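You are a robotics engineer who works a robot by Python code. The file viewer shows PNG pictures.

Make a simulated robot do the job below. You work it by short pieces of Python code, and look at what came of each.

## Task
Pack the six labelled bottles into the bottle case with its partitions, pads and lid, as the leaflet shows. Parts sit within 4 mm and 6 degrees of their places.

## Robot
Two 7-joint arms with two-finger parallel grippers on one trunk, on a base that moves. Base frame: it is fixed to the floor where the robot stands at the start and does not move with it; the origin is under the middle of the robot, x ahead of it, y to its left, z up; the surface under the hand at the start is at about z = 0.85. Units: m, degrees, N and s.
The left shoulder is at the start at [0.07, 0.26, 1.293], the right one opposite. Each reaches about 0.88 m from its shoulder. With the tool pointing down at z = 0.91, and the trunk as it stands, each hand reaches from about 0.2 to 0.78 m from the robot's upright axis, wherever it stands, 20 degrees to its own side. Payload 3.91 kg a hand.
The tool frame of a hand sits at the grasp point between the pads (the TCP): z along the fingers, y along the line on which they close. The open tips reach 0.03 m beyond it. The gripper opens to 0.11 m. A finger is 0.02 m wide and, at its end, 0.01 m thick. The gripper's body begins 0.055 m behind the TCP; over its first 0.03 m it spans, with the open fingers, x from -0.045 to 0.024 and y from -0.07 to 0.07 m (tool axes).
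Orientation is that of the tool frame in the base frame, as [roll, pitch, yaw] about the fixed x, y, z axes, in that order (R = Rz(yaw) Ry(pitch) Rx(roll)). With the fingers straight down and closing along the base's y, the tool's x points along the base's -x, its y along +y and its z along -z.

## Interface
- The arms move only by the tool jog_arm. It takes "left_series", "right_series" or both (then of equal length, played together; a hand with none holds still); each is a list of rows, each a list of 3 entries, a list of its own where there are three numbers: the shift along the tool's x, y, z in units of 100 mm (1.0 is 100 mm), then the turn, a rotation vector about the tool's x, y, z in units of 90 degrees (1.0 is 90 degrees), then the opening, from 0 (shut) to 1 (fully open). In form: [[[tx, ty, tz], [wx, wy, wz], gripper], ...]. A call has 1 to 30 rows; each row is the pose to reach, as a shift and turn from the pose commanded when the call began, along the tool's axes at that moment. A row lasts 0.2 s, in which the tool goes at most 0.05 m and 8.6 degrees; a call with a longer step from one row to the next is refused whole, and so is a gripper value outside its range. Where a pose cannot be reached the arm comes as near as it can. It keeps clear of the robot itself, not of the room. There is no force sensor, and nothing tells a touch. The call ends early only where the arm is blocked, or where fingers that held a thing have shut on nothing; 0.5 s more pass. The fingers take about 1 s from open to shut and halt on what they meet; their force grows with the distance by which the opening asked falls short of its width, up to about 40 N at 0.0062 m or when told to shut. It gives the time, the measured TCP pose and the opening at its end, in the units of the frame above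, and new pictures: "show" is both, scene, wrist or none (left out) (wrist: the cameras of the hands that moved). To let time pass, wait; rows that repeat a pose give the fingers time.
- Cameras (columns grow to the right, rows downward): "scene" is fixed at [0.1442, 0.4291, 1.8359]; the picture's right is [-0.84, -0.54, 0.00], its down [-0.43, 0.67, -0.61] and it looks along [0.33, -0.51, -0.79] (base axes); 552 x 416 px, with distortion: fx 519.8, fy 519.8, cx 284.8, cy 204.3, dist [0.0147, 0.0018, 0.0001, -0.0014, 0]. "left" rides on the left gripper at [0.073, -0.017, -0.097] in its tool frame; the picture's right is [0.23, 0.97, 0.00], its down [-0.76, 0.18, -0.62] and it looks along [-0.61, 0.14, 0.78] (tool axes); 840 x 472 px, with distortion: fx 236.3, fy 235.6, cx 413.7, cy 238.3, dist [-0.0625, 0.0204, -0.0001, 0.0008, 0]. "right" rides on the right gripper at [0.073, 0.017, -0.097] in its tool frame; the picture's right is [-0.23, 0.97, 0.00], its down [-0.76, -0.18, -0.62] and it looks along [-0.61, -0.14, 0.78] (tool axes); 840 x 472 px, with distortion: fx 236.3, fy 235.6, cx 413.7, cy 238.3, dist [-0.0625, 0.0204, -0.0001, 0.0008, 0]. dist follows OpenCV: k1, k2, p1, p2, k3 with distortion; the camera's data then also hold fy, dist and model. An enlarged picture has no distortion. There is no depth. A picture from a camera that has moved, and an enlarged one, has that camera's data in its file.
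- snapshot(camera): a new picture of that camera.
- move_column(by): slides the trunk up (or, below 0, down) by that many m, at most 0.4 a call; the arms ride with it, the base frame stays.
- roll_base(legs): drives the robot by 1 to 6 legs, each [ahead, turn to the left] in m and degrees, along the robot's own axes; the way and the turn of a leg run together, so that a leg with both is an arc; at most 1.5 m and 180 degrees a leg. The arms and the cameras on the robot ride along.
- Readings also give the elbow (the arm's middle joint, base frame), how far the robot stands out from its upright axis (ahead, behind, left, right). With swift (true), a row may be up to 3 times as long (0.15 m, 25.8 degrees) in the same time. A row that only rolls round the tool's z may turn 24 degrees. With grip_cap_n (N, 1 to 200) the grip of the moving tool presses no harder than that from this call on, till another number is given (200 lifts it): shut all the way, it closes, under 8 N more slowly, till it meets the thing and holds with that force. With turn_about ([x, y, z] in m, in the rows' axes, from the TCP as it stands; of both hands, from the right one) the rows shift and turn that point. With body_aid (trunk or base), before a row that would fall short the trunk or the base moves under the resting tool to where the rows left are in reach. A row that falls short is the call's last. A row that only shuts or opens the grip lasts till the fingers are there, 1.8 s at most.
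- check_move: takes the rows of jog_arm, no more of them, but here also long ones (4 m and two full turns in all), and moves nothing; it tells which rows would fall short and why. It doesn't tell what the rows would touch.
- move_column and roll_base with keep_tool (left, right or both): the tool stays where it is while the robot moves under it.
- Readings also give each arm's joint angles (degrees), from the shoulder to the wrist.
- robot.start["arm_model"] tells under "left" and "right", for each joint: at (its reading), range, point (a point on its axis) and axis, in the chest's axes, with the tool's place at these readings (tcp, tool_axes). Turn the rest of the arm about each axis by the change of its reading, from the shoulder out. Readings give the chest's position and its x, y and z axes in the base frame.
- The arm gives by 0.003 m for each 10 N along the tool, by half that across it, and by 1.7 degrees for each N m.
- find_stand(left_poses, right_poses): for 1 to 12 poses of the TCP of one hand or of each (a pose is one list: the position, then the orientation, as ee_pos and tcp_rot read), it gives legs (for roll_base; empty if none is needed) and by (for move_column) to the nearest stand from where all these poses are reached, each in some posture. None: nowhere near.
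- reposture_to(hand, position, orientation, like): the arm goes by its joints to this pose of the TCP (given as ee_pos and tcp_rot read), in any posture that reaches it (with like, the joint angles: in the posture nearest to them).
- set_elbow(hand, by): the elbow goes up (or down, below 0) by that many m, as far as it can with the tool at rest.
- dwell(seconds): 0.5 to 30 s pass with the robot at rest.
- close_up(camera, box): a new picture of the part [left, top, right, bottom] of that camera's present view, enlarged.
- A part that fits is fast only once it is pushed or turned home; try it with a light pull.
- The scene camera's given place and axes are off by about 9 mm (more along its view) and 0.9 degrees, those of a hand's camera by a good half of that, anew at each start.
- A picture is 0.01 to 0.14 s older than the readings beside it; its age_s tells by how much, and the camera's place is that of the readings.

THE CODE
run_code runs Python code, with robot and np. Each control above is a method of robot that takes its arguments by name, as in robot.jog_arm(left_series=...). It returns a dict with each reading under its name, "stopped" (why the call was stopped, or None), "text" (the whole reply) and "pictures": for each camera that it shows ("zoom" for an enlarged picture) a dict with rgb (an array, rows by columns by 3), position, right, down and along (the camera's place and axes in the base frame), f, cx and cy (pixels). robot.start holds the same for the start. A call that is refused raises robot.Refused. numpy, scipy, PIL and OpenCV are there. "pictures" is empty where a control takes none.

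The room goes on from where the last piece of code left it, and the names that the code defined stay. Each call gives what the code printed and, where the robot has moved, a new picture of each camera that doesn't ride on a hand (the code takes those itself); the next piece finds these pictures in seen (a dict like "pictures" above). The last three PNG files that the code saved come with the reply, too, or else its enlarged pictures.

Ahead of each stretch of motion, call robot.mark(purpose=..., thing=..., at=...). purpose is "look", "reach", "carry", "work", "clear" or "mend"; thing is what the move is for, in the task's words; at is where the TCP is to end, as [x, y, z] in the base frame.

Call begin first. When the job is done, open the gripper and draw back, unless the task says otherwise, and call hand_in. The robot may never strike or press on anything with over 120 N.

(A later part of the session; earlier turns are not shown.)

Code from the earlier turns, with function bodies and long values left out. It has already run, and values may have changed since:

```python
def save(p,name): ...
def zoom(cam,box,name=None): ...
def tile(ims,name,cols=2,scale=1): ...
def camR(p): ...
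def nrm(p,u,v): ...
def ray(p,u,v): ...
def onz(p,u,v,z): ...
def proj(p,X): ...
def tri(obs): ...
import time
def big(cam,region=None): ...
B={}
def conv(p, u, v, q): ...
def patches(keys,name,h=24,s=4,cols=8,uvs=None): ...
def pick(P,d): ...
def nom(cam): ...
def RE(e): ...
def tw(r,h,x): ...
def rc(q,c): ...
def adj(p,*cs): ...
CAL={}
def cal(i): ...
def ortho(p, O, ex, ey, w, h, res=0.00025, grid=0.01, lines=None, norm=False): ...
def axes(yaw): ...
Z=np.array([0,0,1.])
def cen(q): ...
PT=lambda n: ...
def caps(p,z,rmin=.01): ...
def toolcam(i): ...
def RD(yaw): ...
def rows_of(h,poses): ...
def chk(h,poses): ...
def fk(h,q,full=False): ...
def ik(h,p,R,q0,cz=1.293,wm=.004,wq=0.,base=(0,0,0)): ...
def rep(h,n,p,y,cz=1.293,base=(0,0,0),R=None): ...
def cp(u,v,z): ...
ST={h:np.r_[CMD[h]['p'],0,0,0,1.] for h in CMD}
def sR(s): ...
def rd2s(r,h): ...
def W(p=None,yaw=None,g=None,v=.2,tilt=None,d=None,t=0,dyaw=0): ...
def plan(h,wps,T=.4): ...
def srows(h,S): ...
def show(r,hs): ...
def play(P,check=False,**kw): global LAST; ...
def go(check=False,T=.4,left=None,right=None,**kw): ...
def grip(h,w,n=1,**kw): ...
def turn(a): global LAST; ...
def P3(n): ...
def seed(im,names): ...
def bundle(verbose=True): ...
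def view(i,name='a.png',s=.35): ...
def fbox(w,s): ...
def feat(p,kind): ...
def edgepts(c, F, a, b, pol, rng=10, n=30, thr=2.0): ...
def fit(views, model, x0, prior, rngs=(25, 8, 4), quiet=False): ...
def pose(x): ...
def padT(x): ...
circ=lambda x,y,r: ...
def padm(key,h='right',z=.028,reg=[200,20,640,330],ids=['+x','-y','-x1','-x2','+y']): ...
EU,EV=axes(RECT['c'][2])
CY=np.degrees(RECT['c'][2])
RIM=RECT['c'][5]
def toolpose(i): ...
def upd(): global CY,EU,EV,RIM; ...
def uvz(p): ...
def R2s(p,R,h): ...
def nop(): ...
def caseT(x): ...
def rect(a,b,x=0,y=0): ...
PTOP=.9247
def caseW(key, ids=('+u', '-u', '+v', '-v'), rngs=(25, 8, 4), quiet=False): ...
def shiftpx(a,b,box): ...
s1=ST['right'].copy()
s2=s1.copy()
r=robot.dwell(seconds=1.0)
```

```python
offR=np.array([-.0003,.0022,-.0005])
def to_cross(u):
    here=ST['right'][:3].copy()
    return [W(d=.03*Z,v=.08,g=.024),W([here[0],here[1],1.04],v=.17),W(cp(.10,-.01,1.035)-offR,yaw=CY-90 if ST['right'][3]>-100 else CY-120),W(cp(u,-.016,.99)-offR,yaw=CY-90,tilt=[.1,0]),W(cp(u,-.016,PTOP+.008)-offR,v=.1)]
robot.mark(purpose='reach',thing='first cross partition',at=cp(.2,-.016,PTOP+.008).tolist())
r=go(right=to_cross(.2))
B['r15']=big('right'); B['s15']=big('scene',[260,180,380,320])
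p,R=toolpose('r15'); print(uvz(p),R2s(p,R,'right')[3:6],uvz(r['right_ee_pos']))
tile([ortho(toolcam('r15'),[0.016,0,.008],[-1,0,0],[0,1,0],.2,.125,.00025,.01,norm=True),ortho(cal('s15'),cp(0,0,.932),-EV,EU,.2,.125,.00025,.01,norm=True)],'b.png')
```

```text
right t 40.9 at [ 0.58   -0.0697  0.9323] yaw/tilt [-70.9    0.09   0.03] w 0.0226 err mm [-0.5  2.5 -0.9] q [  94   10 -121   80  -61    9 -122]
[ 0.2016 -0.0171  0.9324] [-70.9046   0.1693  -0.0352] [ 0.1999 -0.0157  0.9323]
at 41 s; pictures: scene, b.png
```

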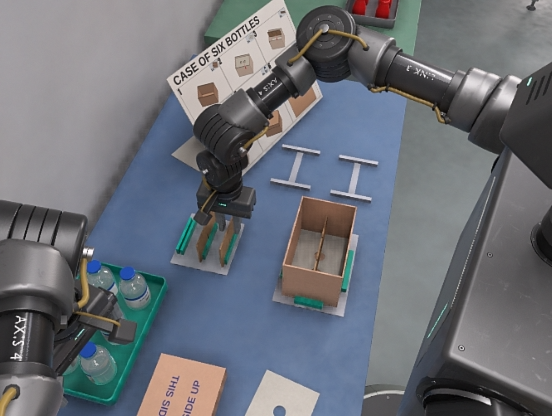

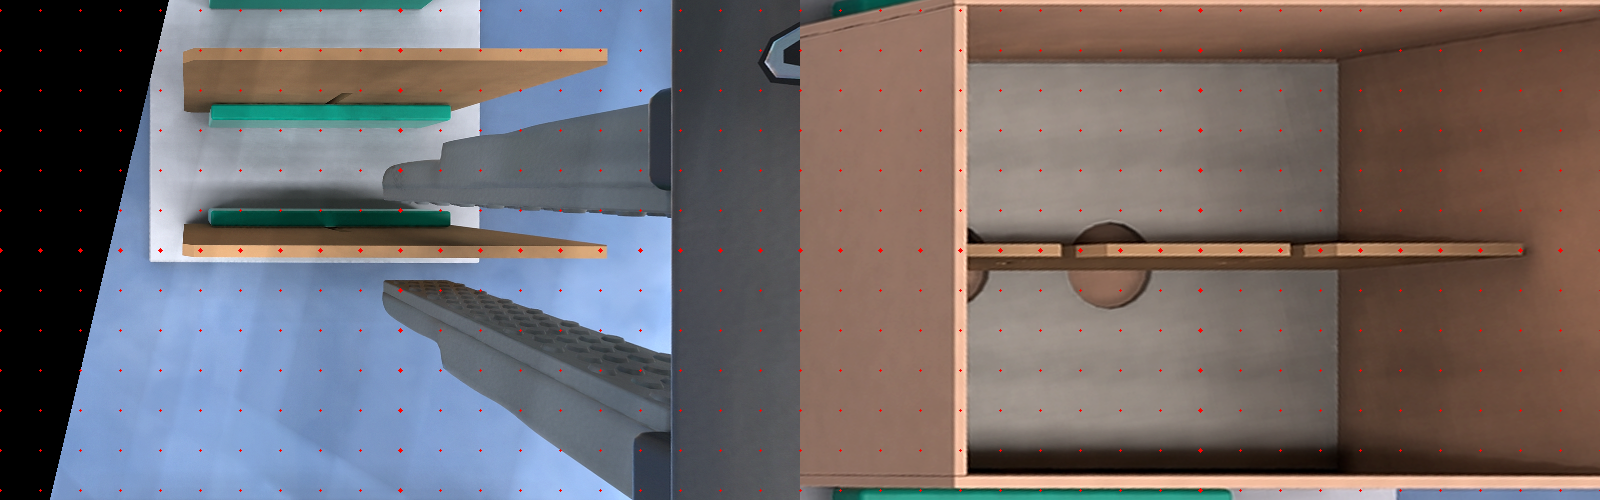

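```python
r=grip('right',0)
def carry_cross(u,v):
    return [W(d=.025*Z,v=.08),W(cp(u-.003,-.016,1.02)-offR,v=.17),W(cp(u-.08,(v-.016)/2,1.075)-offR,yaw=CY-120),W(cp(-.012,v,1.072)-offR,yaw=CY-180,tilt=[0,0]),W(cp(-.0155,v,RIM+.083)-offR,v=.08)]
wp=carry_cross(.2,-.0285); go(True,right=wp)
robot.mark(purpose='carry',thing='first cross partition',at=cp(-.0155,-.0285,.94).tolist())
r=go(right=wp)
B['r16']=big('right'); p,R=caseW('r16'); B['s16']=big('scene',[260,150,380,320])
view('r16',s=.3)
tile([ortho(cal('r16'),cp(0,0,.932),-EV,EU,.2,.14,.00025,.01,norm=True),ortho(cal('s16'),cp(0,uvz(p)[1],1.0),-EU,Z,.2,.14,.00025,.01,norm=True)],'b.png')
```

```text
right t 42.1 at [ 0.5816 -0.0689  0.9324] yaw/tilt [-70.9    0.09   0.03] w 0.0019 err mm [ 1.1  3.3 -0.8] q [  94   10 -121   80  -61    9 -122]
18 rows: every row is in reach
right t 46.2 at [ 0.3812 -0.1525  1.0612] yaw/tilt [-160.6    -0.1     0.28] w 0.0019 err mm [0.4 1.7 1. ] q [ 112   27 -112  140  -67    4    7]
edges [('+u', 30, 0.0, 0.6), ('-u', 19, -0.2, 0.2), ('+v', 30, 0.0, 0.0), ('-v', 30, -0.0, 0.2)]
shift [ 0.5069 -1.1717 -0.6633] [-0.004   0.0014 -0.0055] tool uvz [-0.0152 -0.0282  1.0604] yaw rel -179.63 tilt [0.0304 0.1824]
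at 46 s; pictures: scene, a.png, b.png
```

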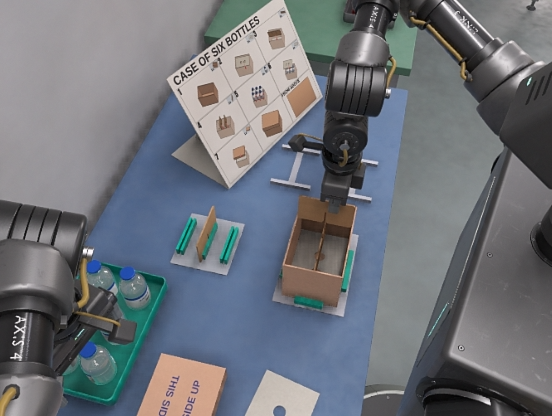

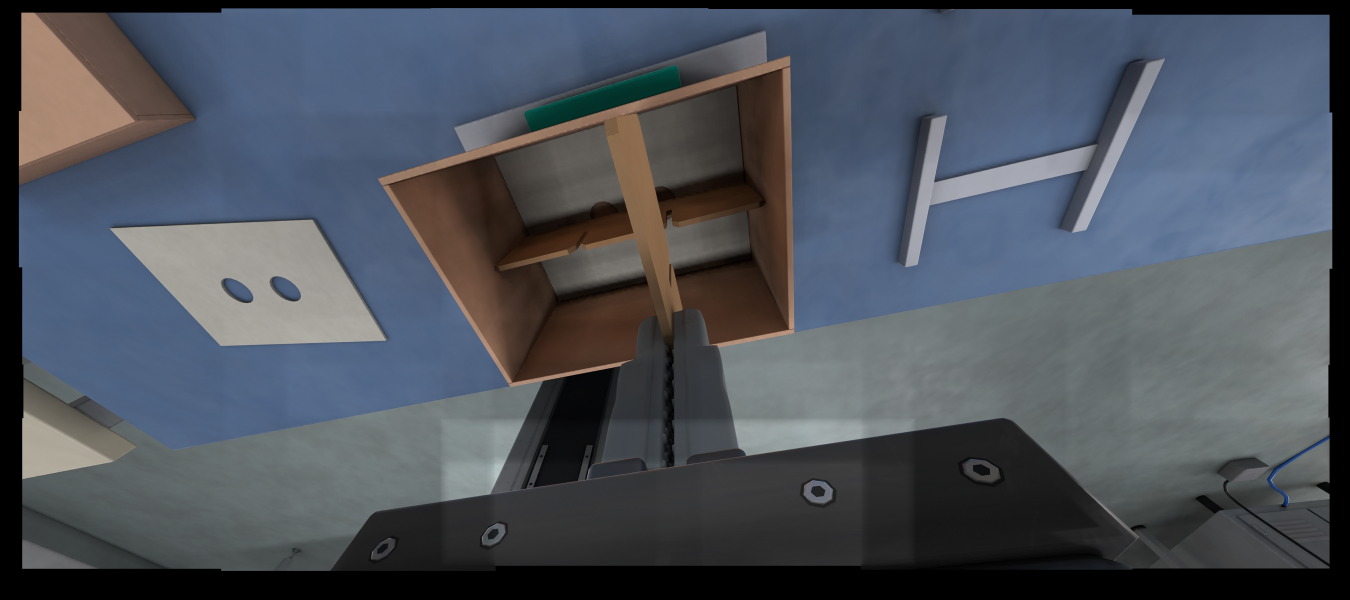

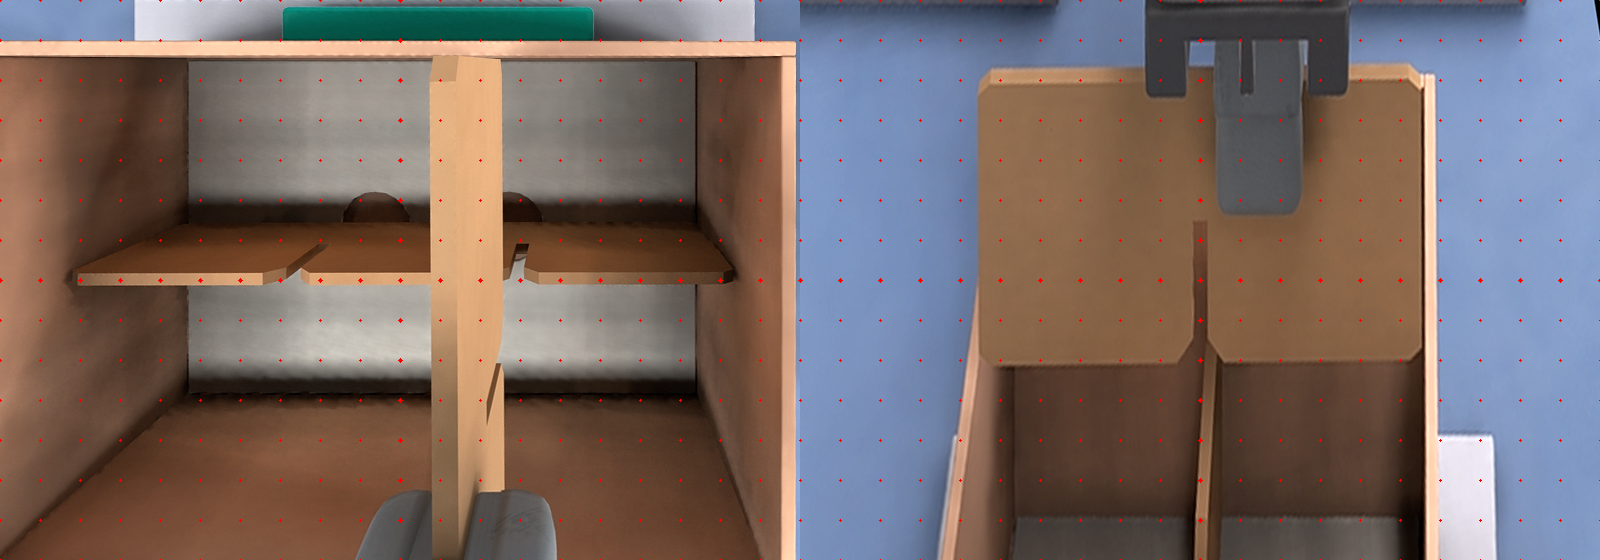

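```python
r=go(right=[W(d=-.0005*EV-.003*Z,dyaw=-.3,t=.2),W(d=-.010*Z,v=.03),W(d=-.032*Z,v=.07),W(d=-.03*Z,v=.03)])
B['r17']=big('right'); p,R=caseW('r17',('+u','+v','-v')); B['s17']=big('scene',[260,170,380,320])
tile([ortho(cal('r17'),cp(0,0,.932),-EV,EU,.2,.14,.00025,.01,norm=True),ortho(cal('s17'),cp(0,uvz(p)[1],.92),-EU,Z,.2,.14,.00025,.01,norm=True)],'b.png')
```

```text
right t 48.9 at [ 0.3811 -0.1519  0.9843] yaw/tilt [-161.     -0.1     0.28] w 0.0019 err mm [ 0.1  2.8 -0.9] q [ 101   25 -117  136  -68   -8    4]
edges [('+u', 29, 0.2, 0.4), ('+v', 30, -0.0, 0.0), ('-v', 29, -0.0, 0.2)]
shift [-0.0575  0.2501  0.2983] [ 0.0016 -0.0052 -0.1048] tool uvz [-0.0153 -0.0285  0.985 ] yaw rel -180.09 tilt [-0.0808  0.2336]
at 49 s; pictures: scene, b.png
```

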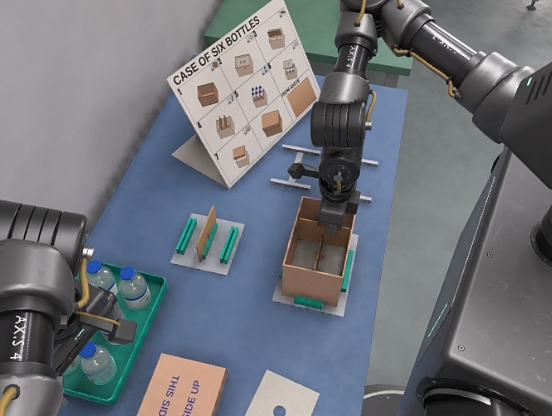

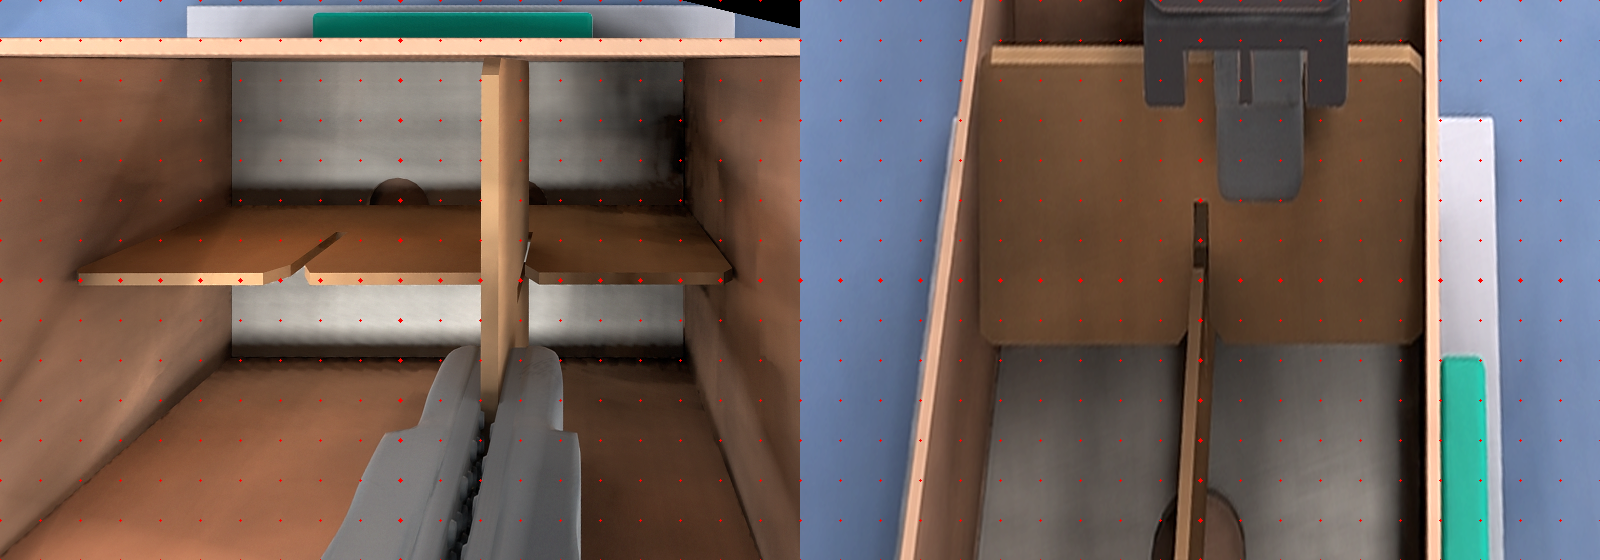

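```python
robot.mark(purpose='work',thing='first cross partition',at=cp(-.0155,-.0285,.939).tolist())
r=go(right=[W(d=-.0468*Z,v=.03)])
B['r18']=big('right'); p,R=caseW('r18',('+u','+v','-v')); B['s18']=big('scene',[260,170,380,320])
print(shiftpx('r17','r18',(2010,380,2080,480)))
tile([ortho(cal('r18'),cp(0,0,.932),-EV,EU,.2,.14,.00025,.01,norm=True),ortho(cal('s18'),cp(0,uvz(p)[1]+.0015,.92),-EU,Z,.2,.14,.00025,.01,norm=True)],'b.png')
```

```text
right t 51.2 at [ 0.3811 -0.153   0.9396] yaw/tilt [-161.1    -0.09   -0.03] w 0.0019 err mm [0.1 1.7 1.2] q [  94   25 -120  132  -66  -15    0]
edges [('+u', 21, -0.0, 0.7), ('+v', 17, 0.0, 0.3), ('-v', 17, 0.0, 0.3)]
shift [ 0.517  -1.4974 -0.4207] [-0.0023  0.0025 -0.0401] tool uvz [-0.0159 -0.0289  0.94  ] yaw rel -180.11 tilt [-0.009   0.0209]
(array([ 1.6652, 11.254 ], dtype=float32), 0.567)
at 51 s; pictures: scene, b.png
```

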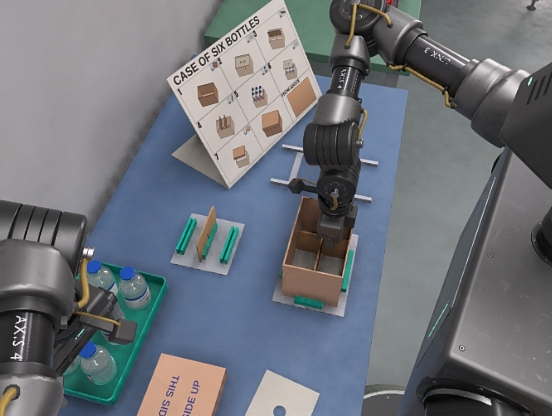

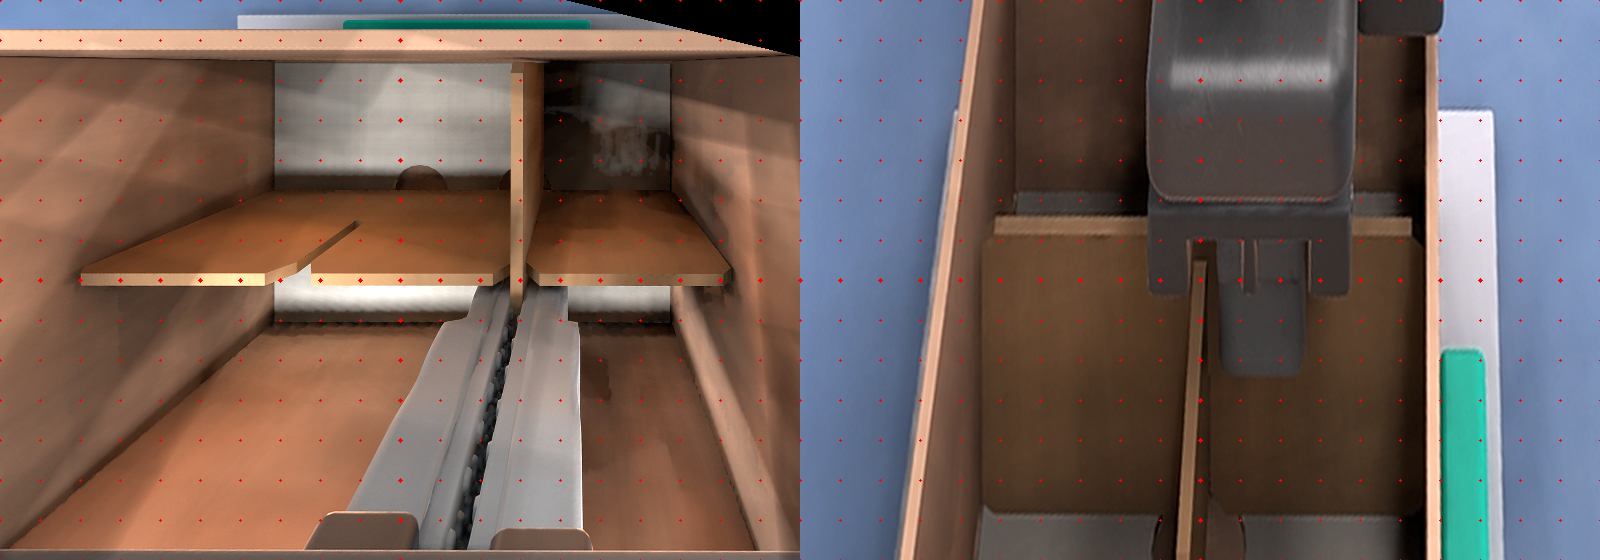

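```python
robot.mark(purpose='clear',thing='first cross partition',at=cp(-.0155,-.0285,.94).tolist())
s1=ST['right'].copy(); s1[2]+=.001; s2=s1.copy(); s2[6]=.014/.11
r=play({'right':[s1,s2]})
robot.mark(purpose='reach',thing='second cross partition',at=cp(.25,-.016,PTOP+.008).tolist())
here=ST['right'][:3].copy()
wp=[W(d=.035*Z,v=.1,g=.024),W([here[0],here[1],1.04],v=.17,yaw=CY-168),W(cp(.12,-.02,1.035)-offR,yaw=CY-128),W(cp(.25,-.016,.99)-offR,yaw=CY-90,tilt=[.1,0]),W(cp(.25,-.016,PTOP+.008)-offR,v=.1)]
go(True,right=wp); r=go(right=wp)
B['r19']=big('right',[200,0,640,330]); B['s19']=big('scene',[260,180,380,320])
tile([ortho(toolcam('r19'),[0.016,0,.009],[-1,0,0],[0,1,0],.2,.125,.00025,.01,norm=True),ortho(cal('s19'),cp(0,0,.932),-EV,EU,.2,.125,.00025,.01,norm=True)],'b.png')
```

```text
right t 52.1 at [ 0.3812 -0.1529  0.9393] yaw/tilt [-161.1    -0.09   -0.03] w 0.0137 err mm [ 0.2  1.8 -0.1] q [  94   25 -120  132  -66  -15    0]
19 rows: every row is in reach
right t 56.3 at [ 0.6268 -0.0527  0.9327] yaw/tilt [-71.1    0.22  -0.03] w 0.0224 err mm [-1.   3.2 -0.5] q [  95    3 -128   64  -57   19 -127]
at 56 s; pictures: scene, b.png
```

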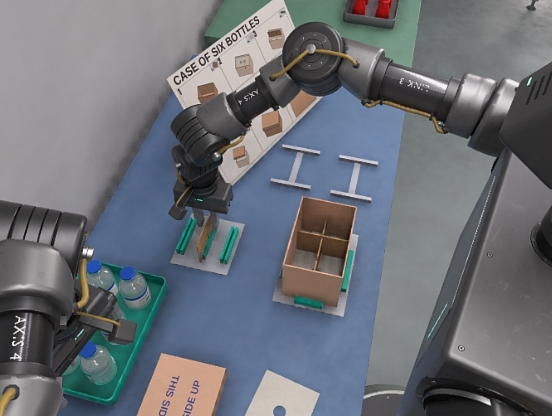

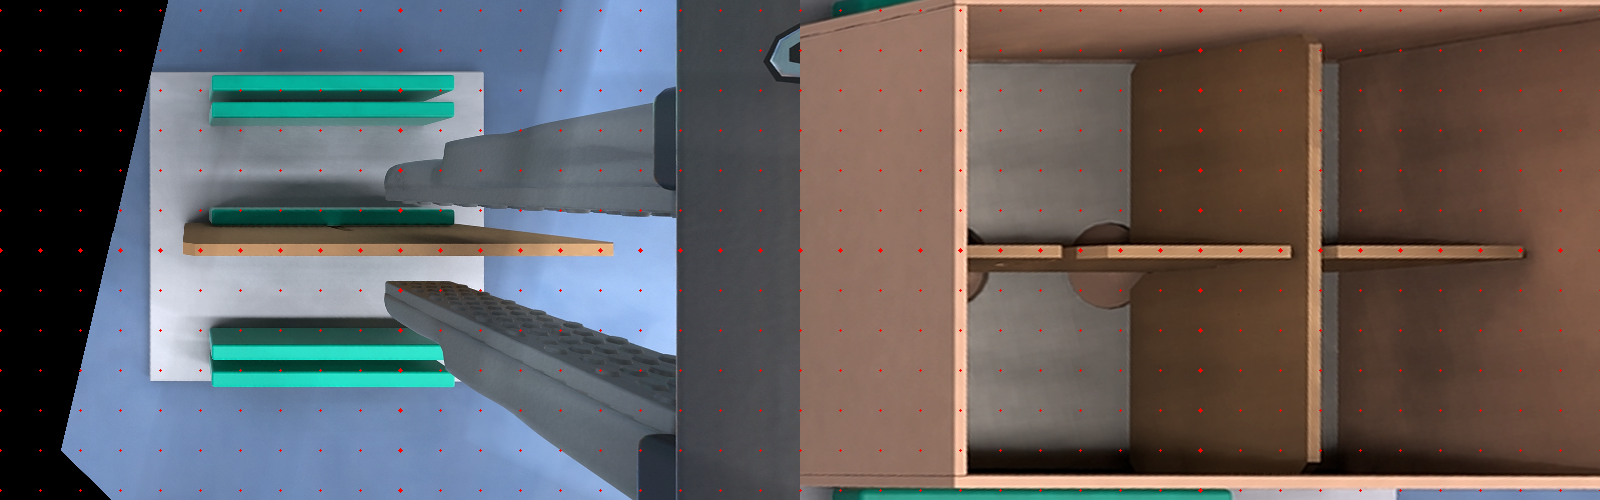

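```python
r=grip('right',0)
wp=carry_cross(.25,.0285); go(True,right=wp)
robot.mark(purpose='carry',thing='second cross partition',at=cp(-.0155,.0285,.94).tolist())
r=go(right=wp)
B['r20']=big('right'); p,R=caseW('r20'); B['s20']=big('scene',[260,150,380,320])
tile([ortho(cal('r20'),cp(0,0,.932),-EV,EU,.2,.14,.00025,.01,norm=True),ortho(cal('s20'),cp(0,uvz(p)[1],1.0),-EU,Z,.2,.14,.00025,.01,norm=True)],'b.png')
```

```text
right t 57.5 at [ 0.6268 -0.053   0.9332] yaw/tilt [-71.2    0.22  -0.03] w 0.0018 err mm [-1.   2.9  0. ] q [  95    3 -127   65  -57   19 -127]
18 rows: every row is in reach
right t 61.5 at [ 0.3622 -0.0994  1.0604] yaw/tilt [-160.6    -0.26    0.12] w 0.0018 err mm [-0.1  0.9  0.2] q [ 111   17 -109  139  -67    4   17]
edges [('+u', 28, -0.3, 0.7), ('-u', 20, -0.5, 0.5), ('+v', 30, 0.2, 0.2), ('-v', 29, 0.3, 0.3)]
shift [ 0.0009  0.3131 -1.3303] [-0.0042  0.0031 -0.0606] tool uvz [-0.016   0.0288  1.0598] yaw rel -179.6 tilt [-0.231   0.1213]
at 61 s; pictures: scene, b.png
```

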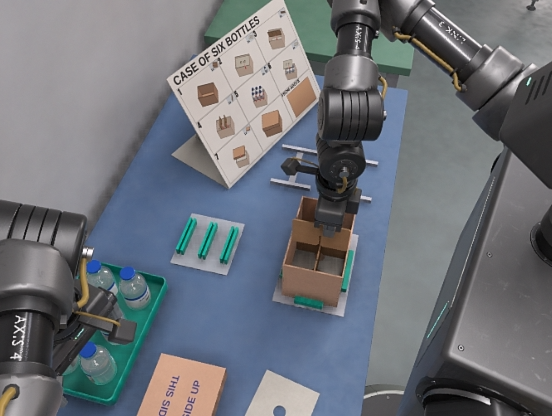

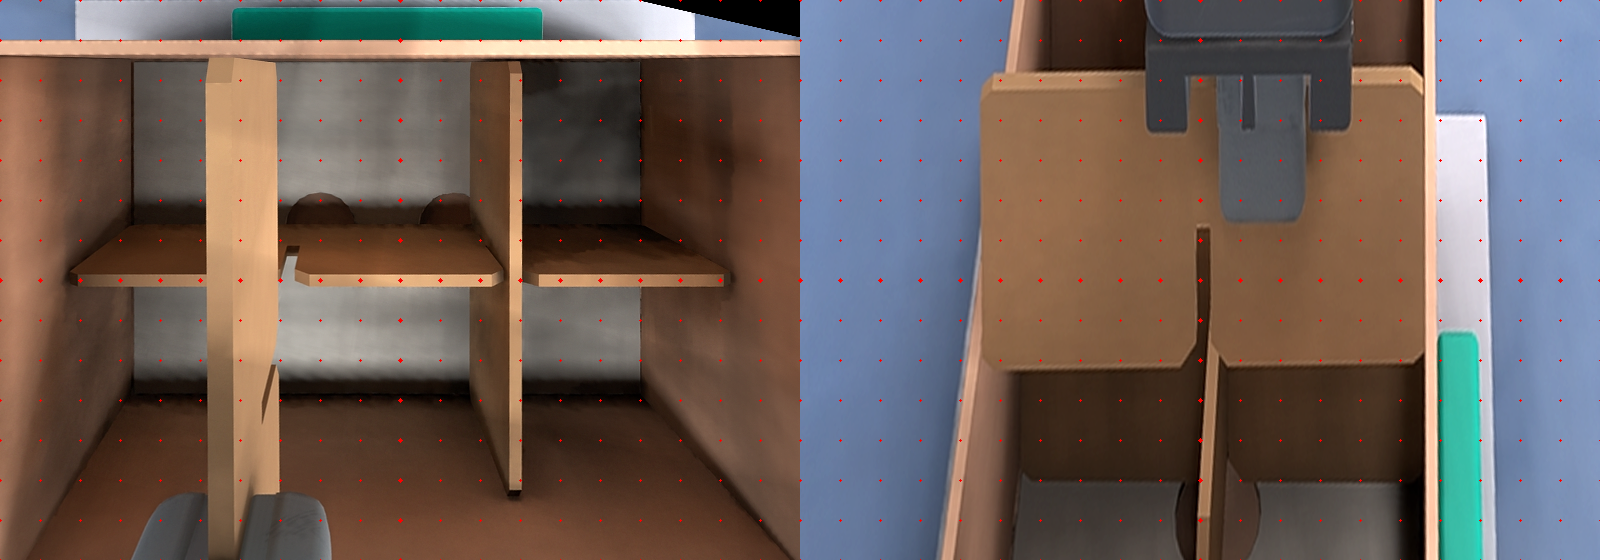

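```python
r=go(right=[W(d=.0006*EU-.003*Z,dyaw=-.3,tilt=[.1,0],t=.2),W(d=-.010*Z,v=.03),W(d=-.032*Z,v=.07),W(d=-.0762*Z,v=.032)])
B['r21']=big('right'); p,R=caseW('r21',('+u','+v','-v')); B['s21']=big('scene')
tile([ortho(cal('r21'),cp(0,0,.932),-EV,EU,.2,.14,.00025,.01,norm=True),ortho(cal('s21'),cp(0,uvz(p)[1]+.0015,.92),-EU,Z,.2,.14,.00025,.01,norm=True)],'b.png')
# trunk column clearance from the table edge
def gam(a): return (255*(a/255.)**.55).astype(np.uint8)
tile([gam(ortho(cal(k),[.05,0,.85],[0,-1,0],[1,0,0],.6,.5,.001,.05)) for k in('r10','r16','r20')],'a.png',3)
```

```text
right t 65.4 at [ 0.3617 -0.0978  0.9393] yaw/tilt [-161.2     0.03   -0.41] w 0.0018 err mm [-1.1  2.3  0.3] q [  93   14 -118  131  -67  -15   10]
edges [('+v', 18, 0.0, 0.0), ('-v', 16, 0.2, 0.4)]
shift [-0.0467  0.1379 -0.2311] [ 0.0038 -0.0111 -0.2278] tool uvz [-0.0145  0.0283  0.9405] yaw rel -179.96 tilt [ 0.0958 -0.3136]
at 65 s; pictures: scene, b.png, a.png
```

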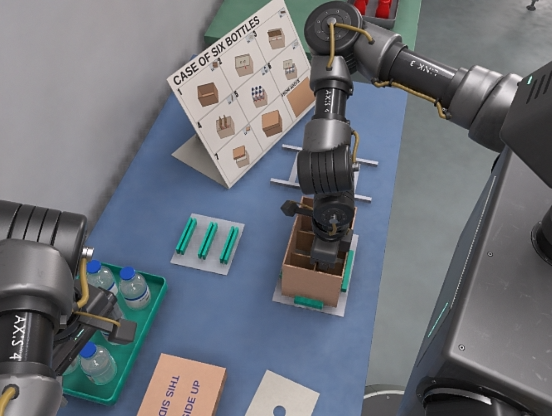

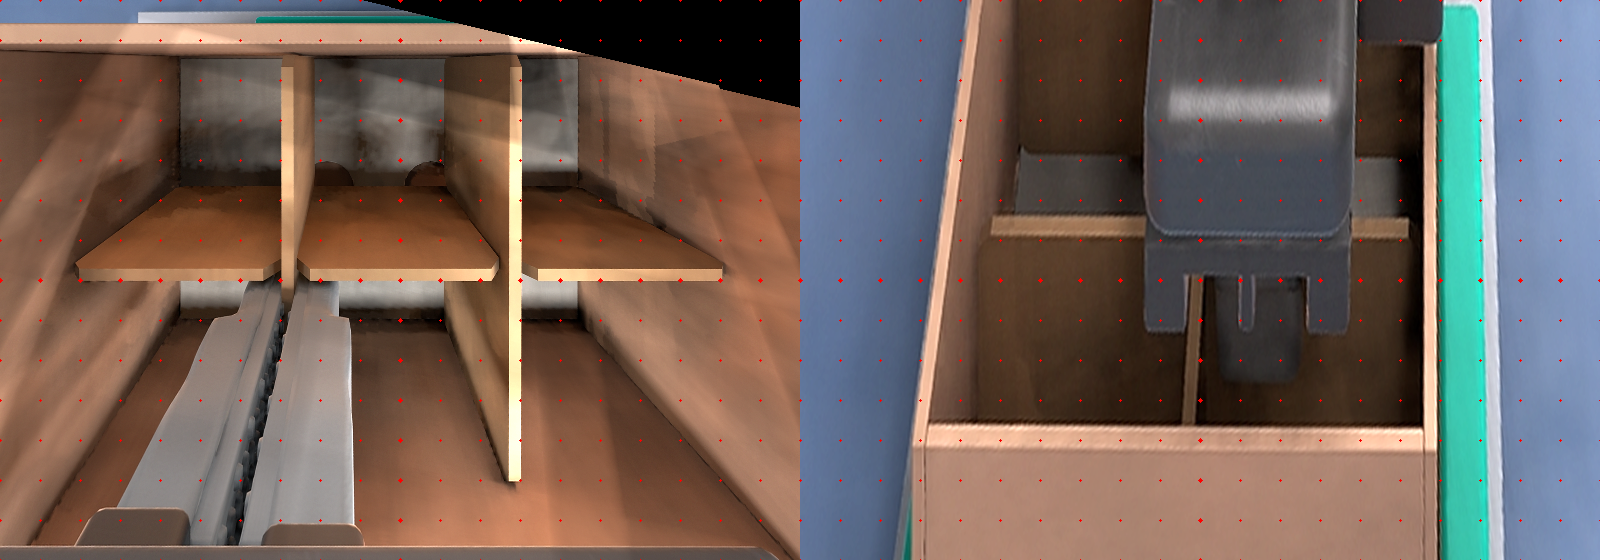

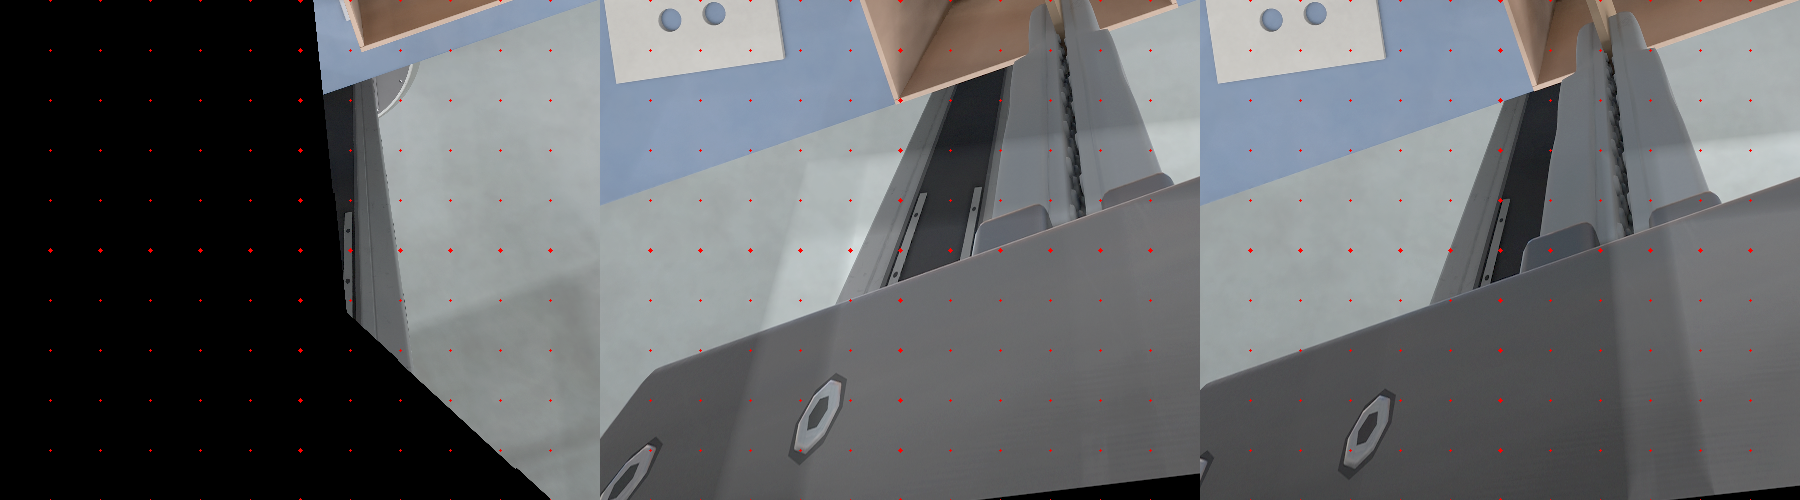

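```python
robot.mark(purpose='clear',thing='second cross partition',at=[.555,-.215,1.08])
s1=ST['right'].copy(); s1[2]+=.001; s2=s1.copy(); s2[6]=.022/.11
r=play({'right':[s1,s2]})
r=robot.move_column(by=.09); print(r['chest position'],r['right_ee_pos'],r['left_ee_pos'],r['stopped'])
for h in ST: ST[h][2]+=.09
r=go(right=[W([.555,-.215,1.08],tilt=[0,0])])
B['s22']=big('scene',[260,180,380,320])
tile([ortho(cal('s22'),cp(0,0,.932),-EV,EU,.2,.125,.00025,.01,norm=True)],'b.png',1)
```

```text
right t 66.4 at [ 0.3617 -0.0977  0.9388] yaw/tilt [-161.2     0.03   -0.41] w 0.0218 err mm [-1.1  2.4 -1.2] q [  93   14 -118  131  -67  -15   10]
[0.0007, -0.0001, 1.3842] [0.362, -0.099, 1.0284] [0.5071, 0.3348, 1.2447] None
right t 70.0 at [ 0.5554 -0.2131  1.0786] yaw/tilt [-161.1     0.09    0.03] w 0.0218 err mm [ 0.4  1.9 -1.4] q [ 103   33 -120  100  -65    7  -37]
at 70 s; pictures: scene, b.png
```

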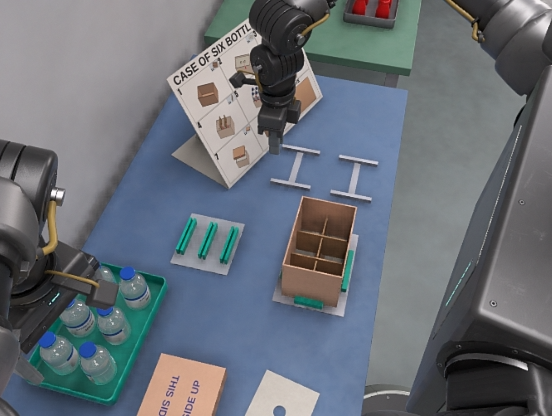

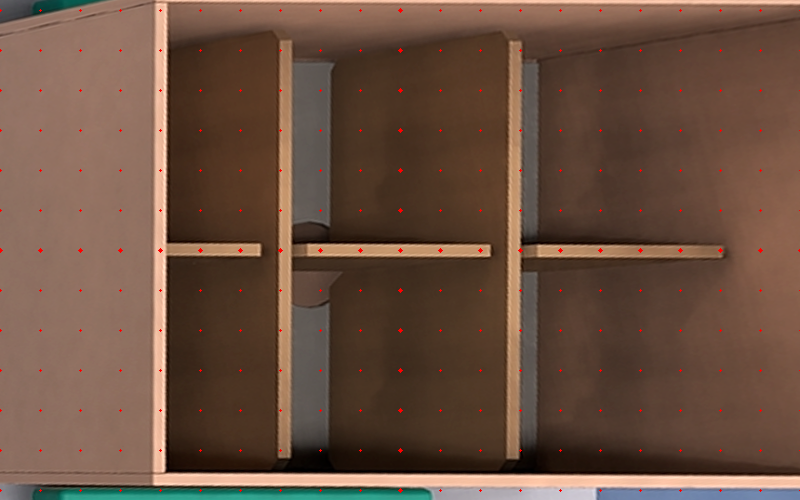

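```python
B['s23']=big('scene'); B['l23']=big('left')
for k in list(B):
    if k not in('s23','l23'):
        for kk in [x for x in B[k] if x.startswith('_')]: del B[k][kk]
ks=seed('l23',['lidA','lidD','rB','rC','leaf'])
Pa=patches(ks,'b.png',h=25,cols=5)
tile([ortho(cal(i),cp(.38,.25,.965),-EV,EU,.28,.2,.0004) for i in('s23','l23','l0','r1')],'a.png')
```

```text
at 70 s; pictures: b.png, a.png
```

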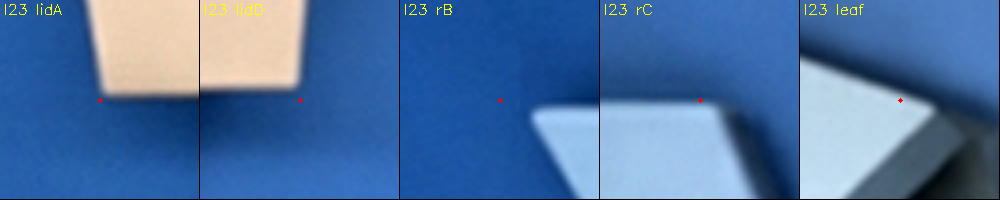

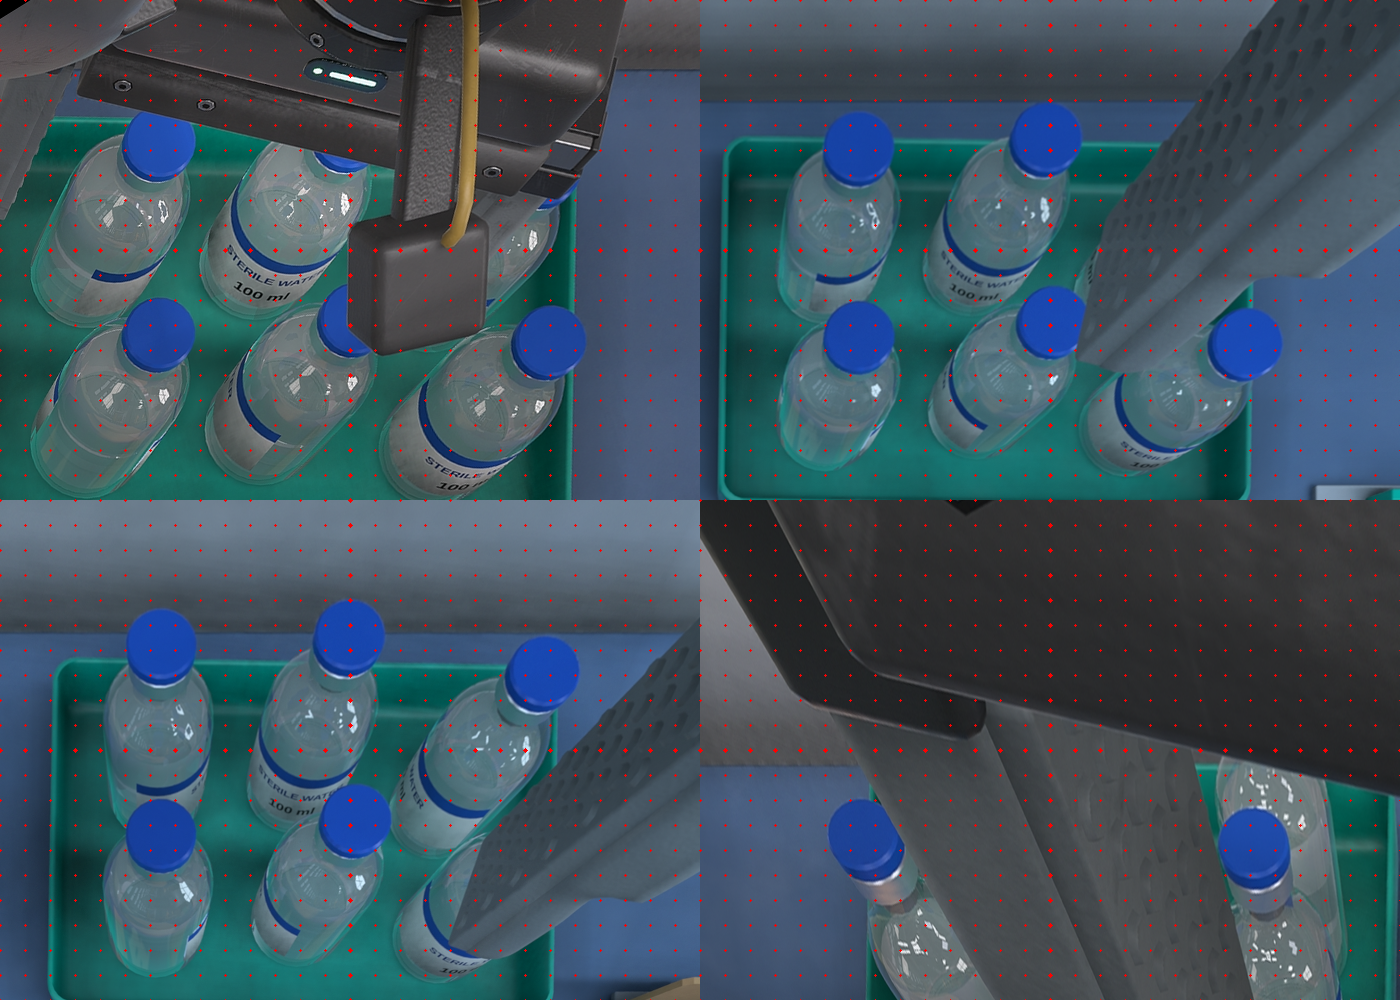

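```python
pick(Pa,dict(lidA=(103,96),lidD=(299,89),rB=(528,113),rC=(718,110),leaf=(937,108)))
c=cal('l23'); print('table far edge',uvz(onz(cal('l1'),400+(1400-960)/.4,526/.4,.851)), uvz(onz(cal('s0'),2*300,2*488,.851)))
view('l23',s=.33)
z=zoom('scene',[246,80,274,101]); z2_=zoom('scene',[257,62,277,77]); z3_=zoom('scene',[275,55,307,79])
tile([z,z2_,z3_],'b.png',3)
```

```text
table far edge [0.5171 0.079  0.851 ] [ 0.5137 -0.0887  0.851 ]
at 70 s; pictures: a.png, b.png
```

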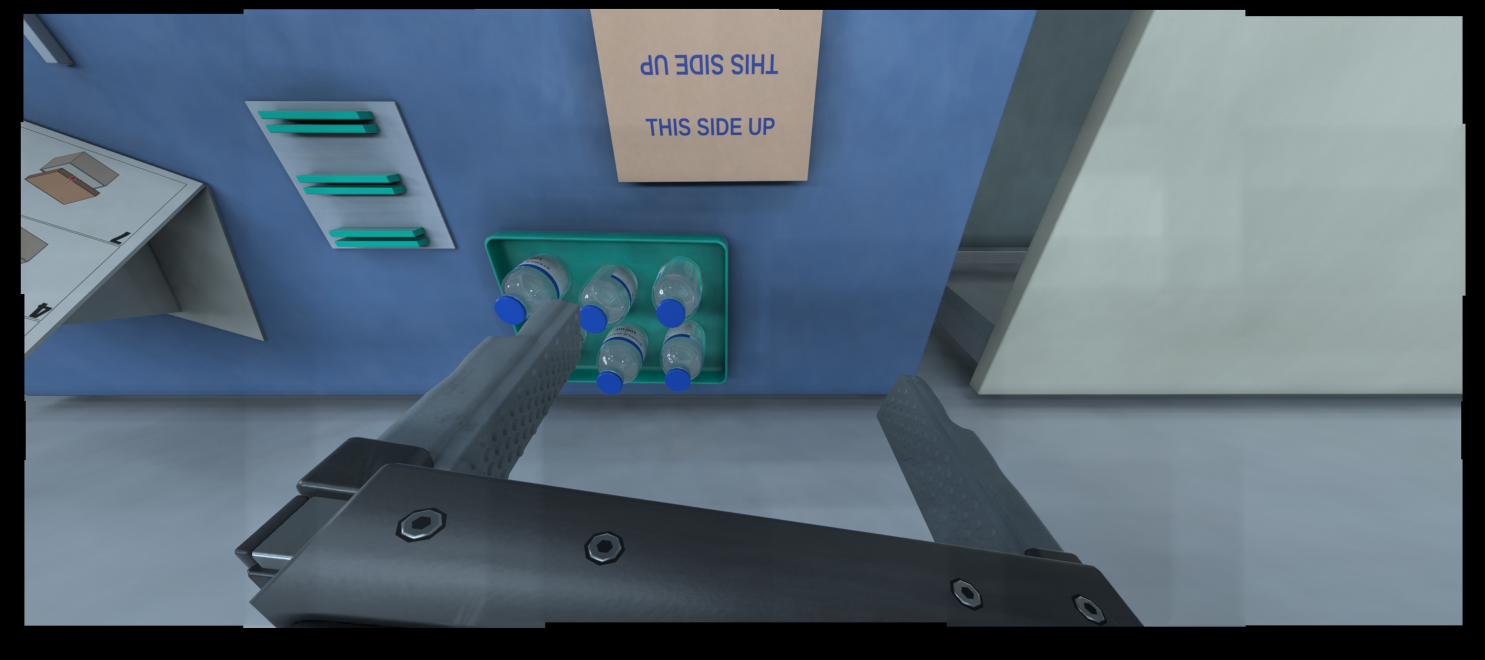

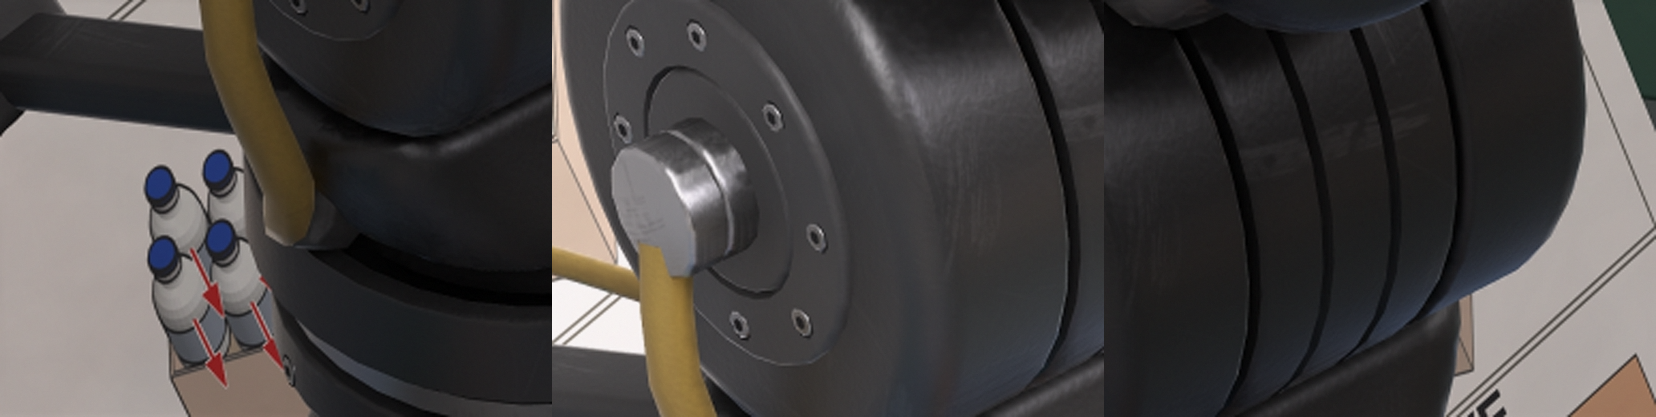

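```python
bundle(0); upd()
CAPZ=.9655
BOT={1:(.3468,.326),2:(.3524,.2476),3:(.3436,.1696),4:(.4224,.3256),5:(.4256,.25),6:(.4116,.1724)}
GZ=CAPZ+.018
robot.mark(purpose='reach',thing='first bottle',at=cp(*BOT[3],GZ).tolist())
r=turn(-20)
offL=np.zeros(3); YB=CY-90
wp=[W(cp(*BOT[3],1.06),yaw=YB,g=.05),W(cp(*BOT[3],GZ+.022),v=.1)]
go(True,left=wp)
B['l24']=big('left'); B['r24']=big('right')
for k,h in(('l24','left'),('r24','right')): p,R=toolpose(k); print(R2s(p,R,h),ST[h])
view('r24',s=.3); view('l24','b.png',s=.3)
```

```text
cost 23.76251725908499 209 []
t: 72.0
left_ee_pos: [0.5905, 0.1387, 1.2441]
left_tcp_rot: [180.0, 0.1, 165.7]
left_gripper_width: 0.1096
left_joint angles: [116.5, 34.6, -108.8, 98.0, -83.9, 20.9, 150.9]
left_elbow: [0.4648, 0.3489, 1.5184]
right_ee_pos: [0.4473, -0.3916, 1.079]
right_tcp_rot: [-179.9, -0.1, -1.4]
right_gripper_width: 0.0218
right_joint angles: [102.8, 32.6, -120.3, 100.5, -65.2, 6.4, -36.6]
right_elbow: [0.2762, -0.5278, 1.4394]
trunk travel left (down, up): [-0.891, 0.049]
robot x, y, heading: [0.0049, 0.0017, -14.3]
stands out: [0.631, 0.284, 0.527, 0.523]
chest position: [-0.0004, -0.0015, 1.3814]
chest axes: [[0.9692, -0.2464, -0.0003], [0.2464, 0.9692, 0.0009], [0.0, -0.0009, 1.0]]
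12 rows: every row is in reach
[  0.59     0.1387   1.2462 -14.2178  -0.0136   0.0568   0.    ] [  0.5905   0.1387   1.2441 -14.3      0.       0.       1.    ]
[   0.4472   -0.3916    1.0805 -181.2393    0.0606   -0.0622    0.    ] [   0.4473   -0.3916    1.079  -181.3999    0.        0.        0.2   ]
at 72 s; pictures: scene, a.png, b.png
```

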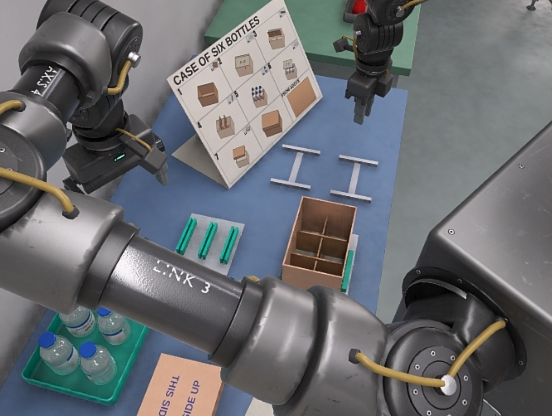

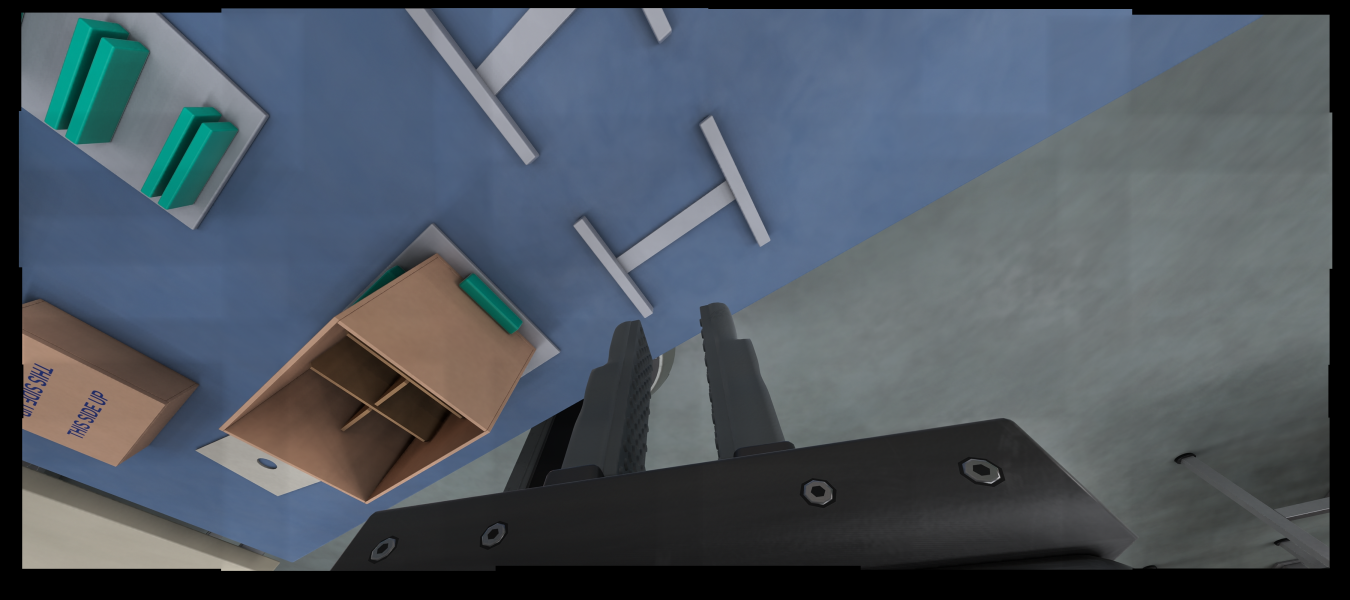

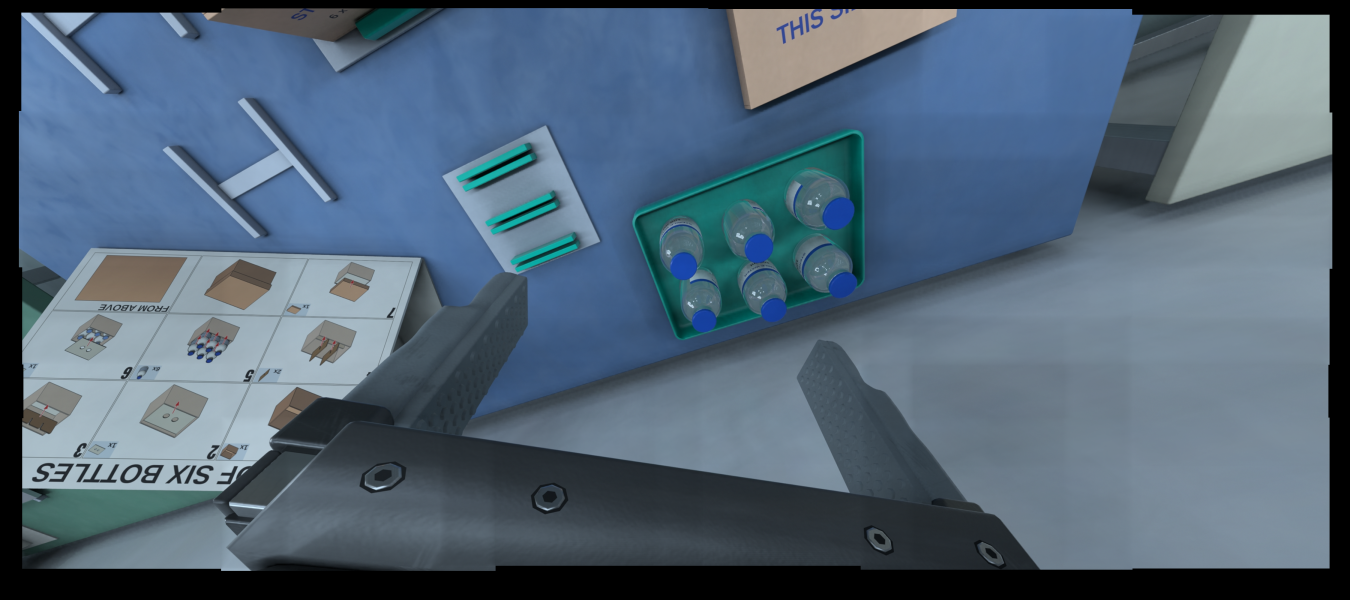

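```python
ks=seed('l24',['lidA','rB','rC','leaf','pD','h4','h5','h2'])+seed('r24',['cA','cB','cC','cD','pA','pB','rB','h3'])
Pa=patches(ks,'b.png',h=25,cols=8)
```

```text
at 72 s; pictures: b.png
```

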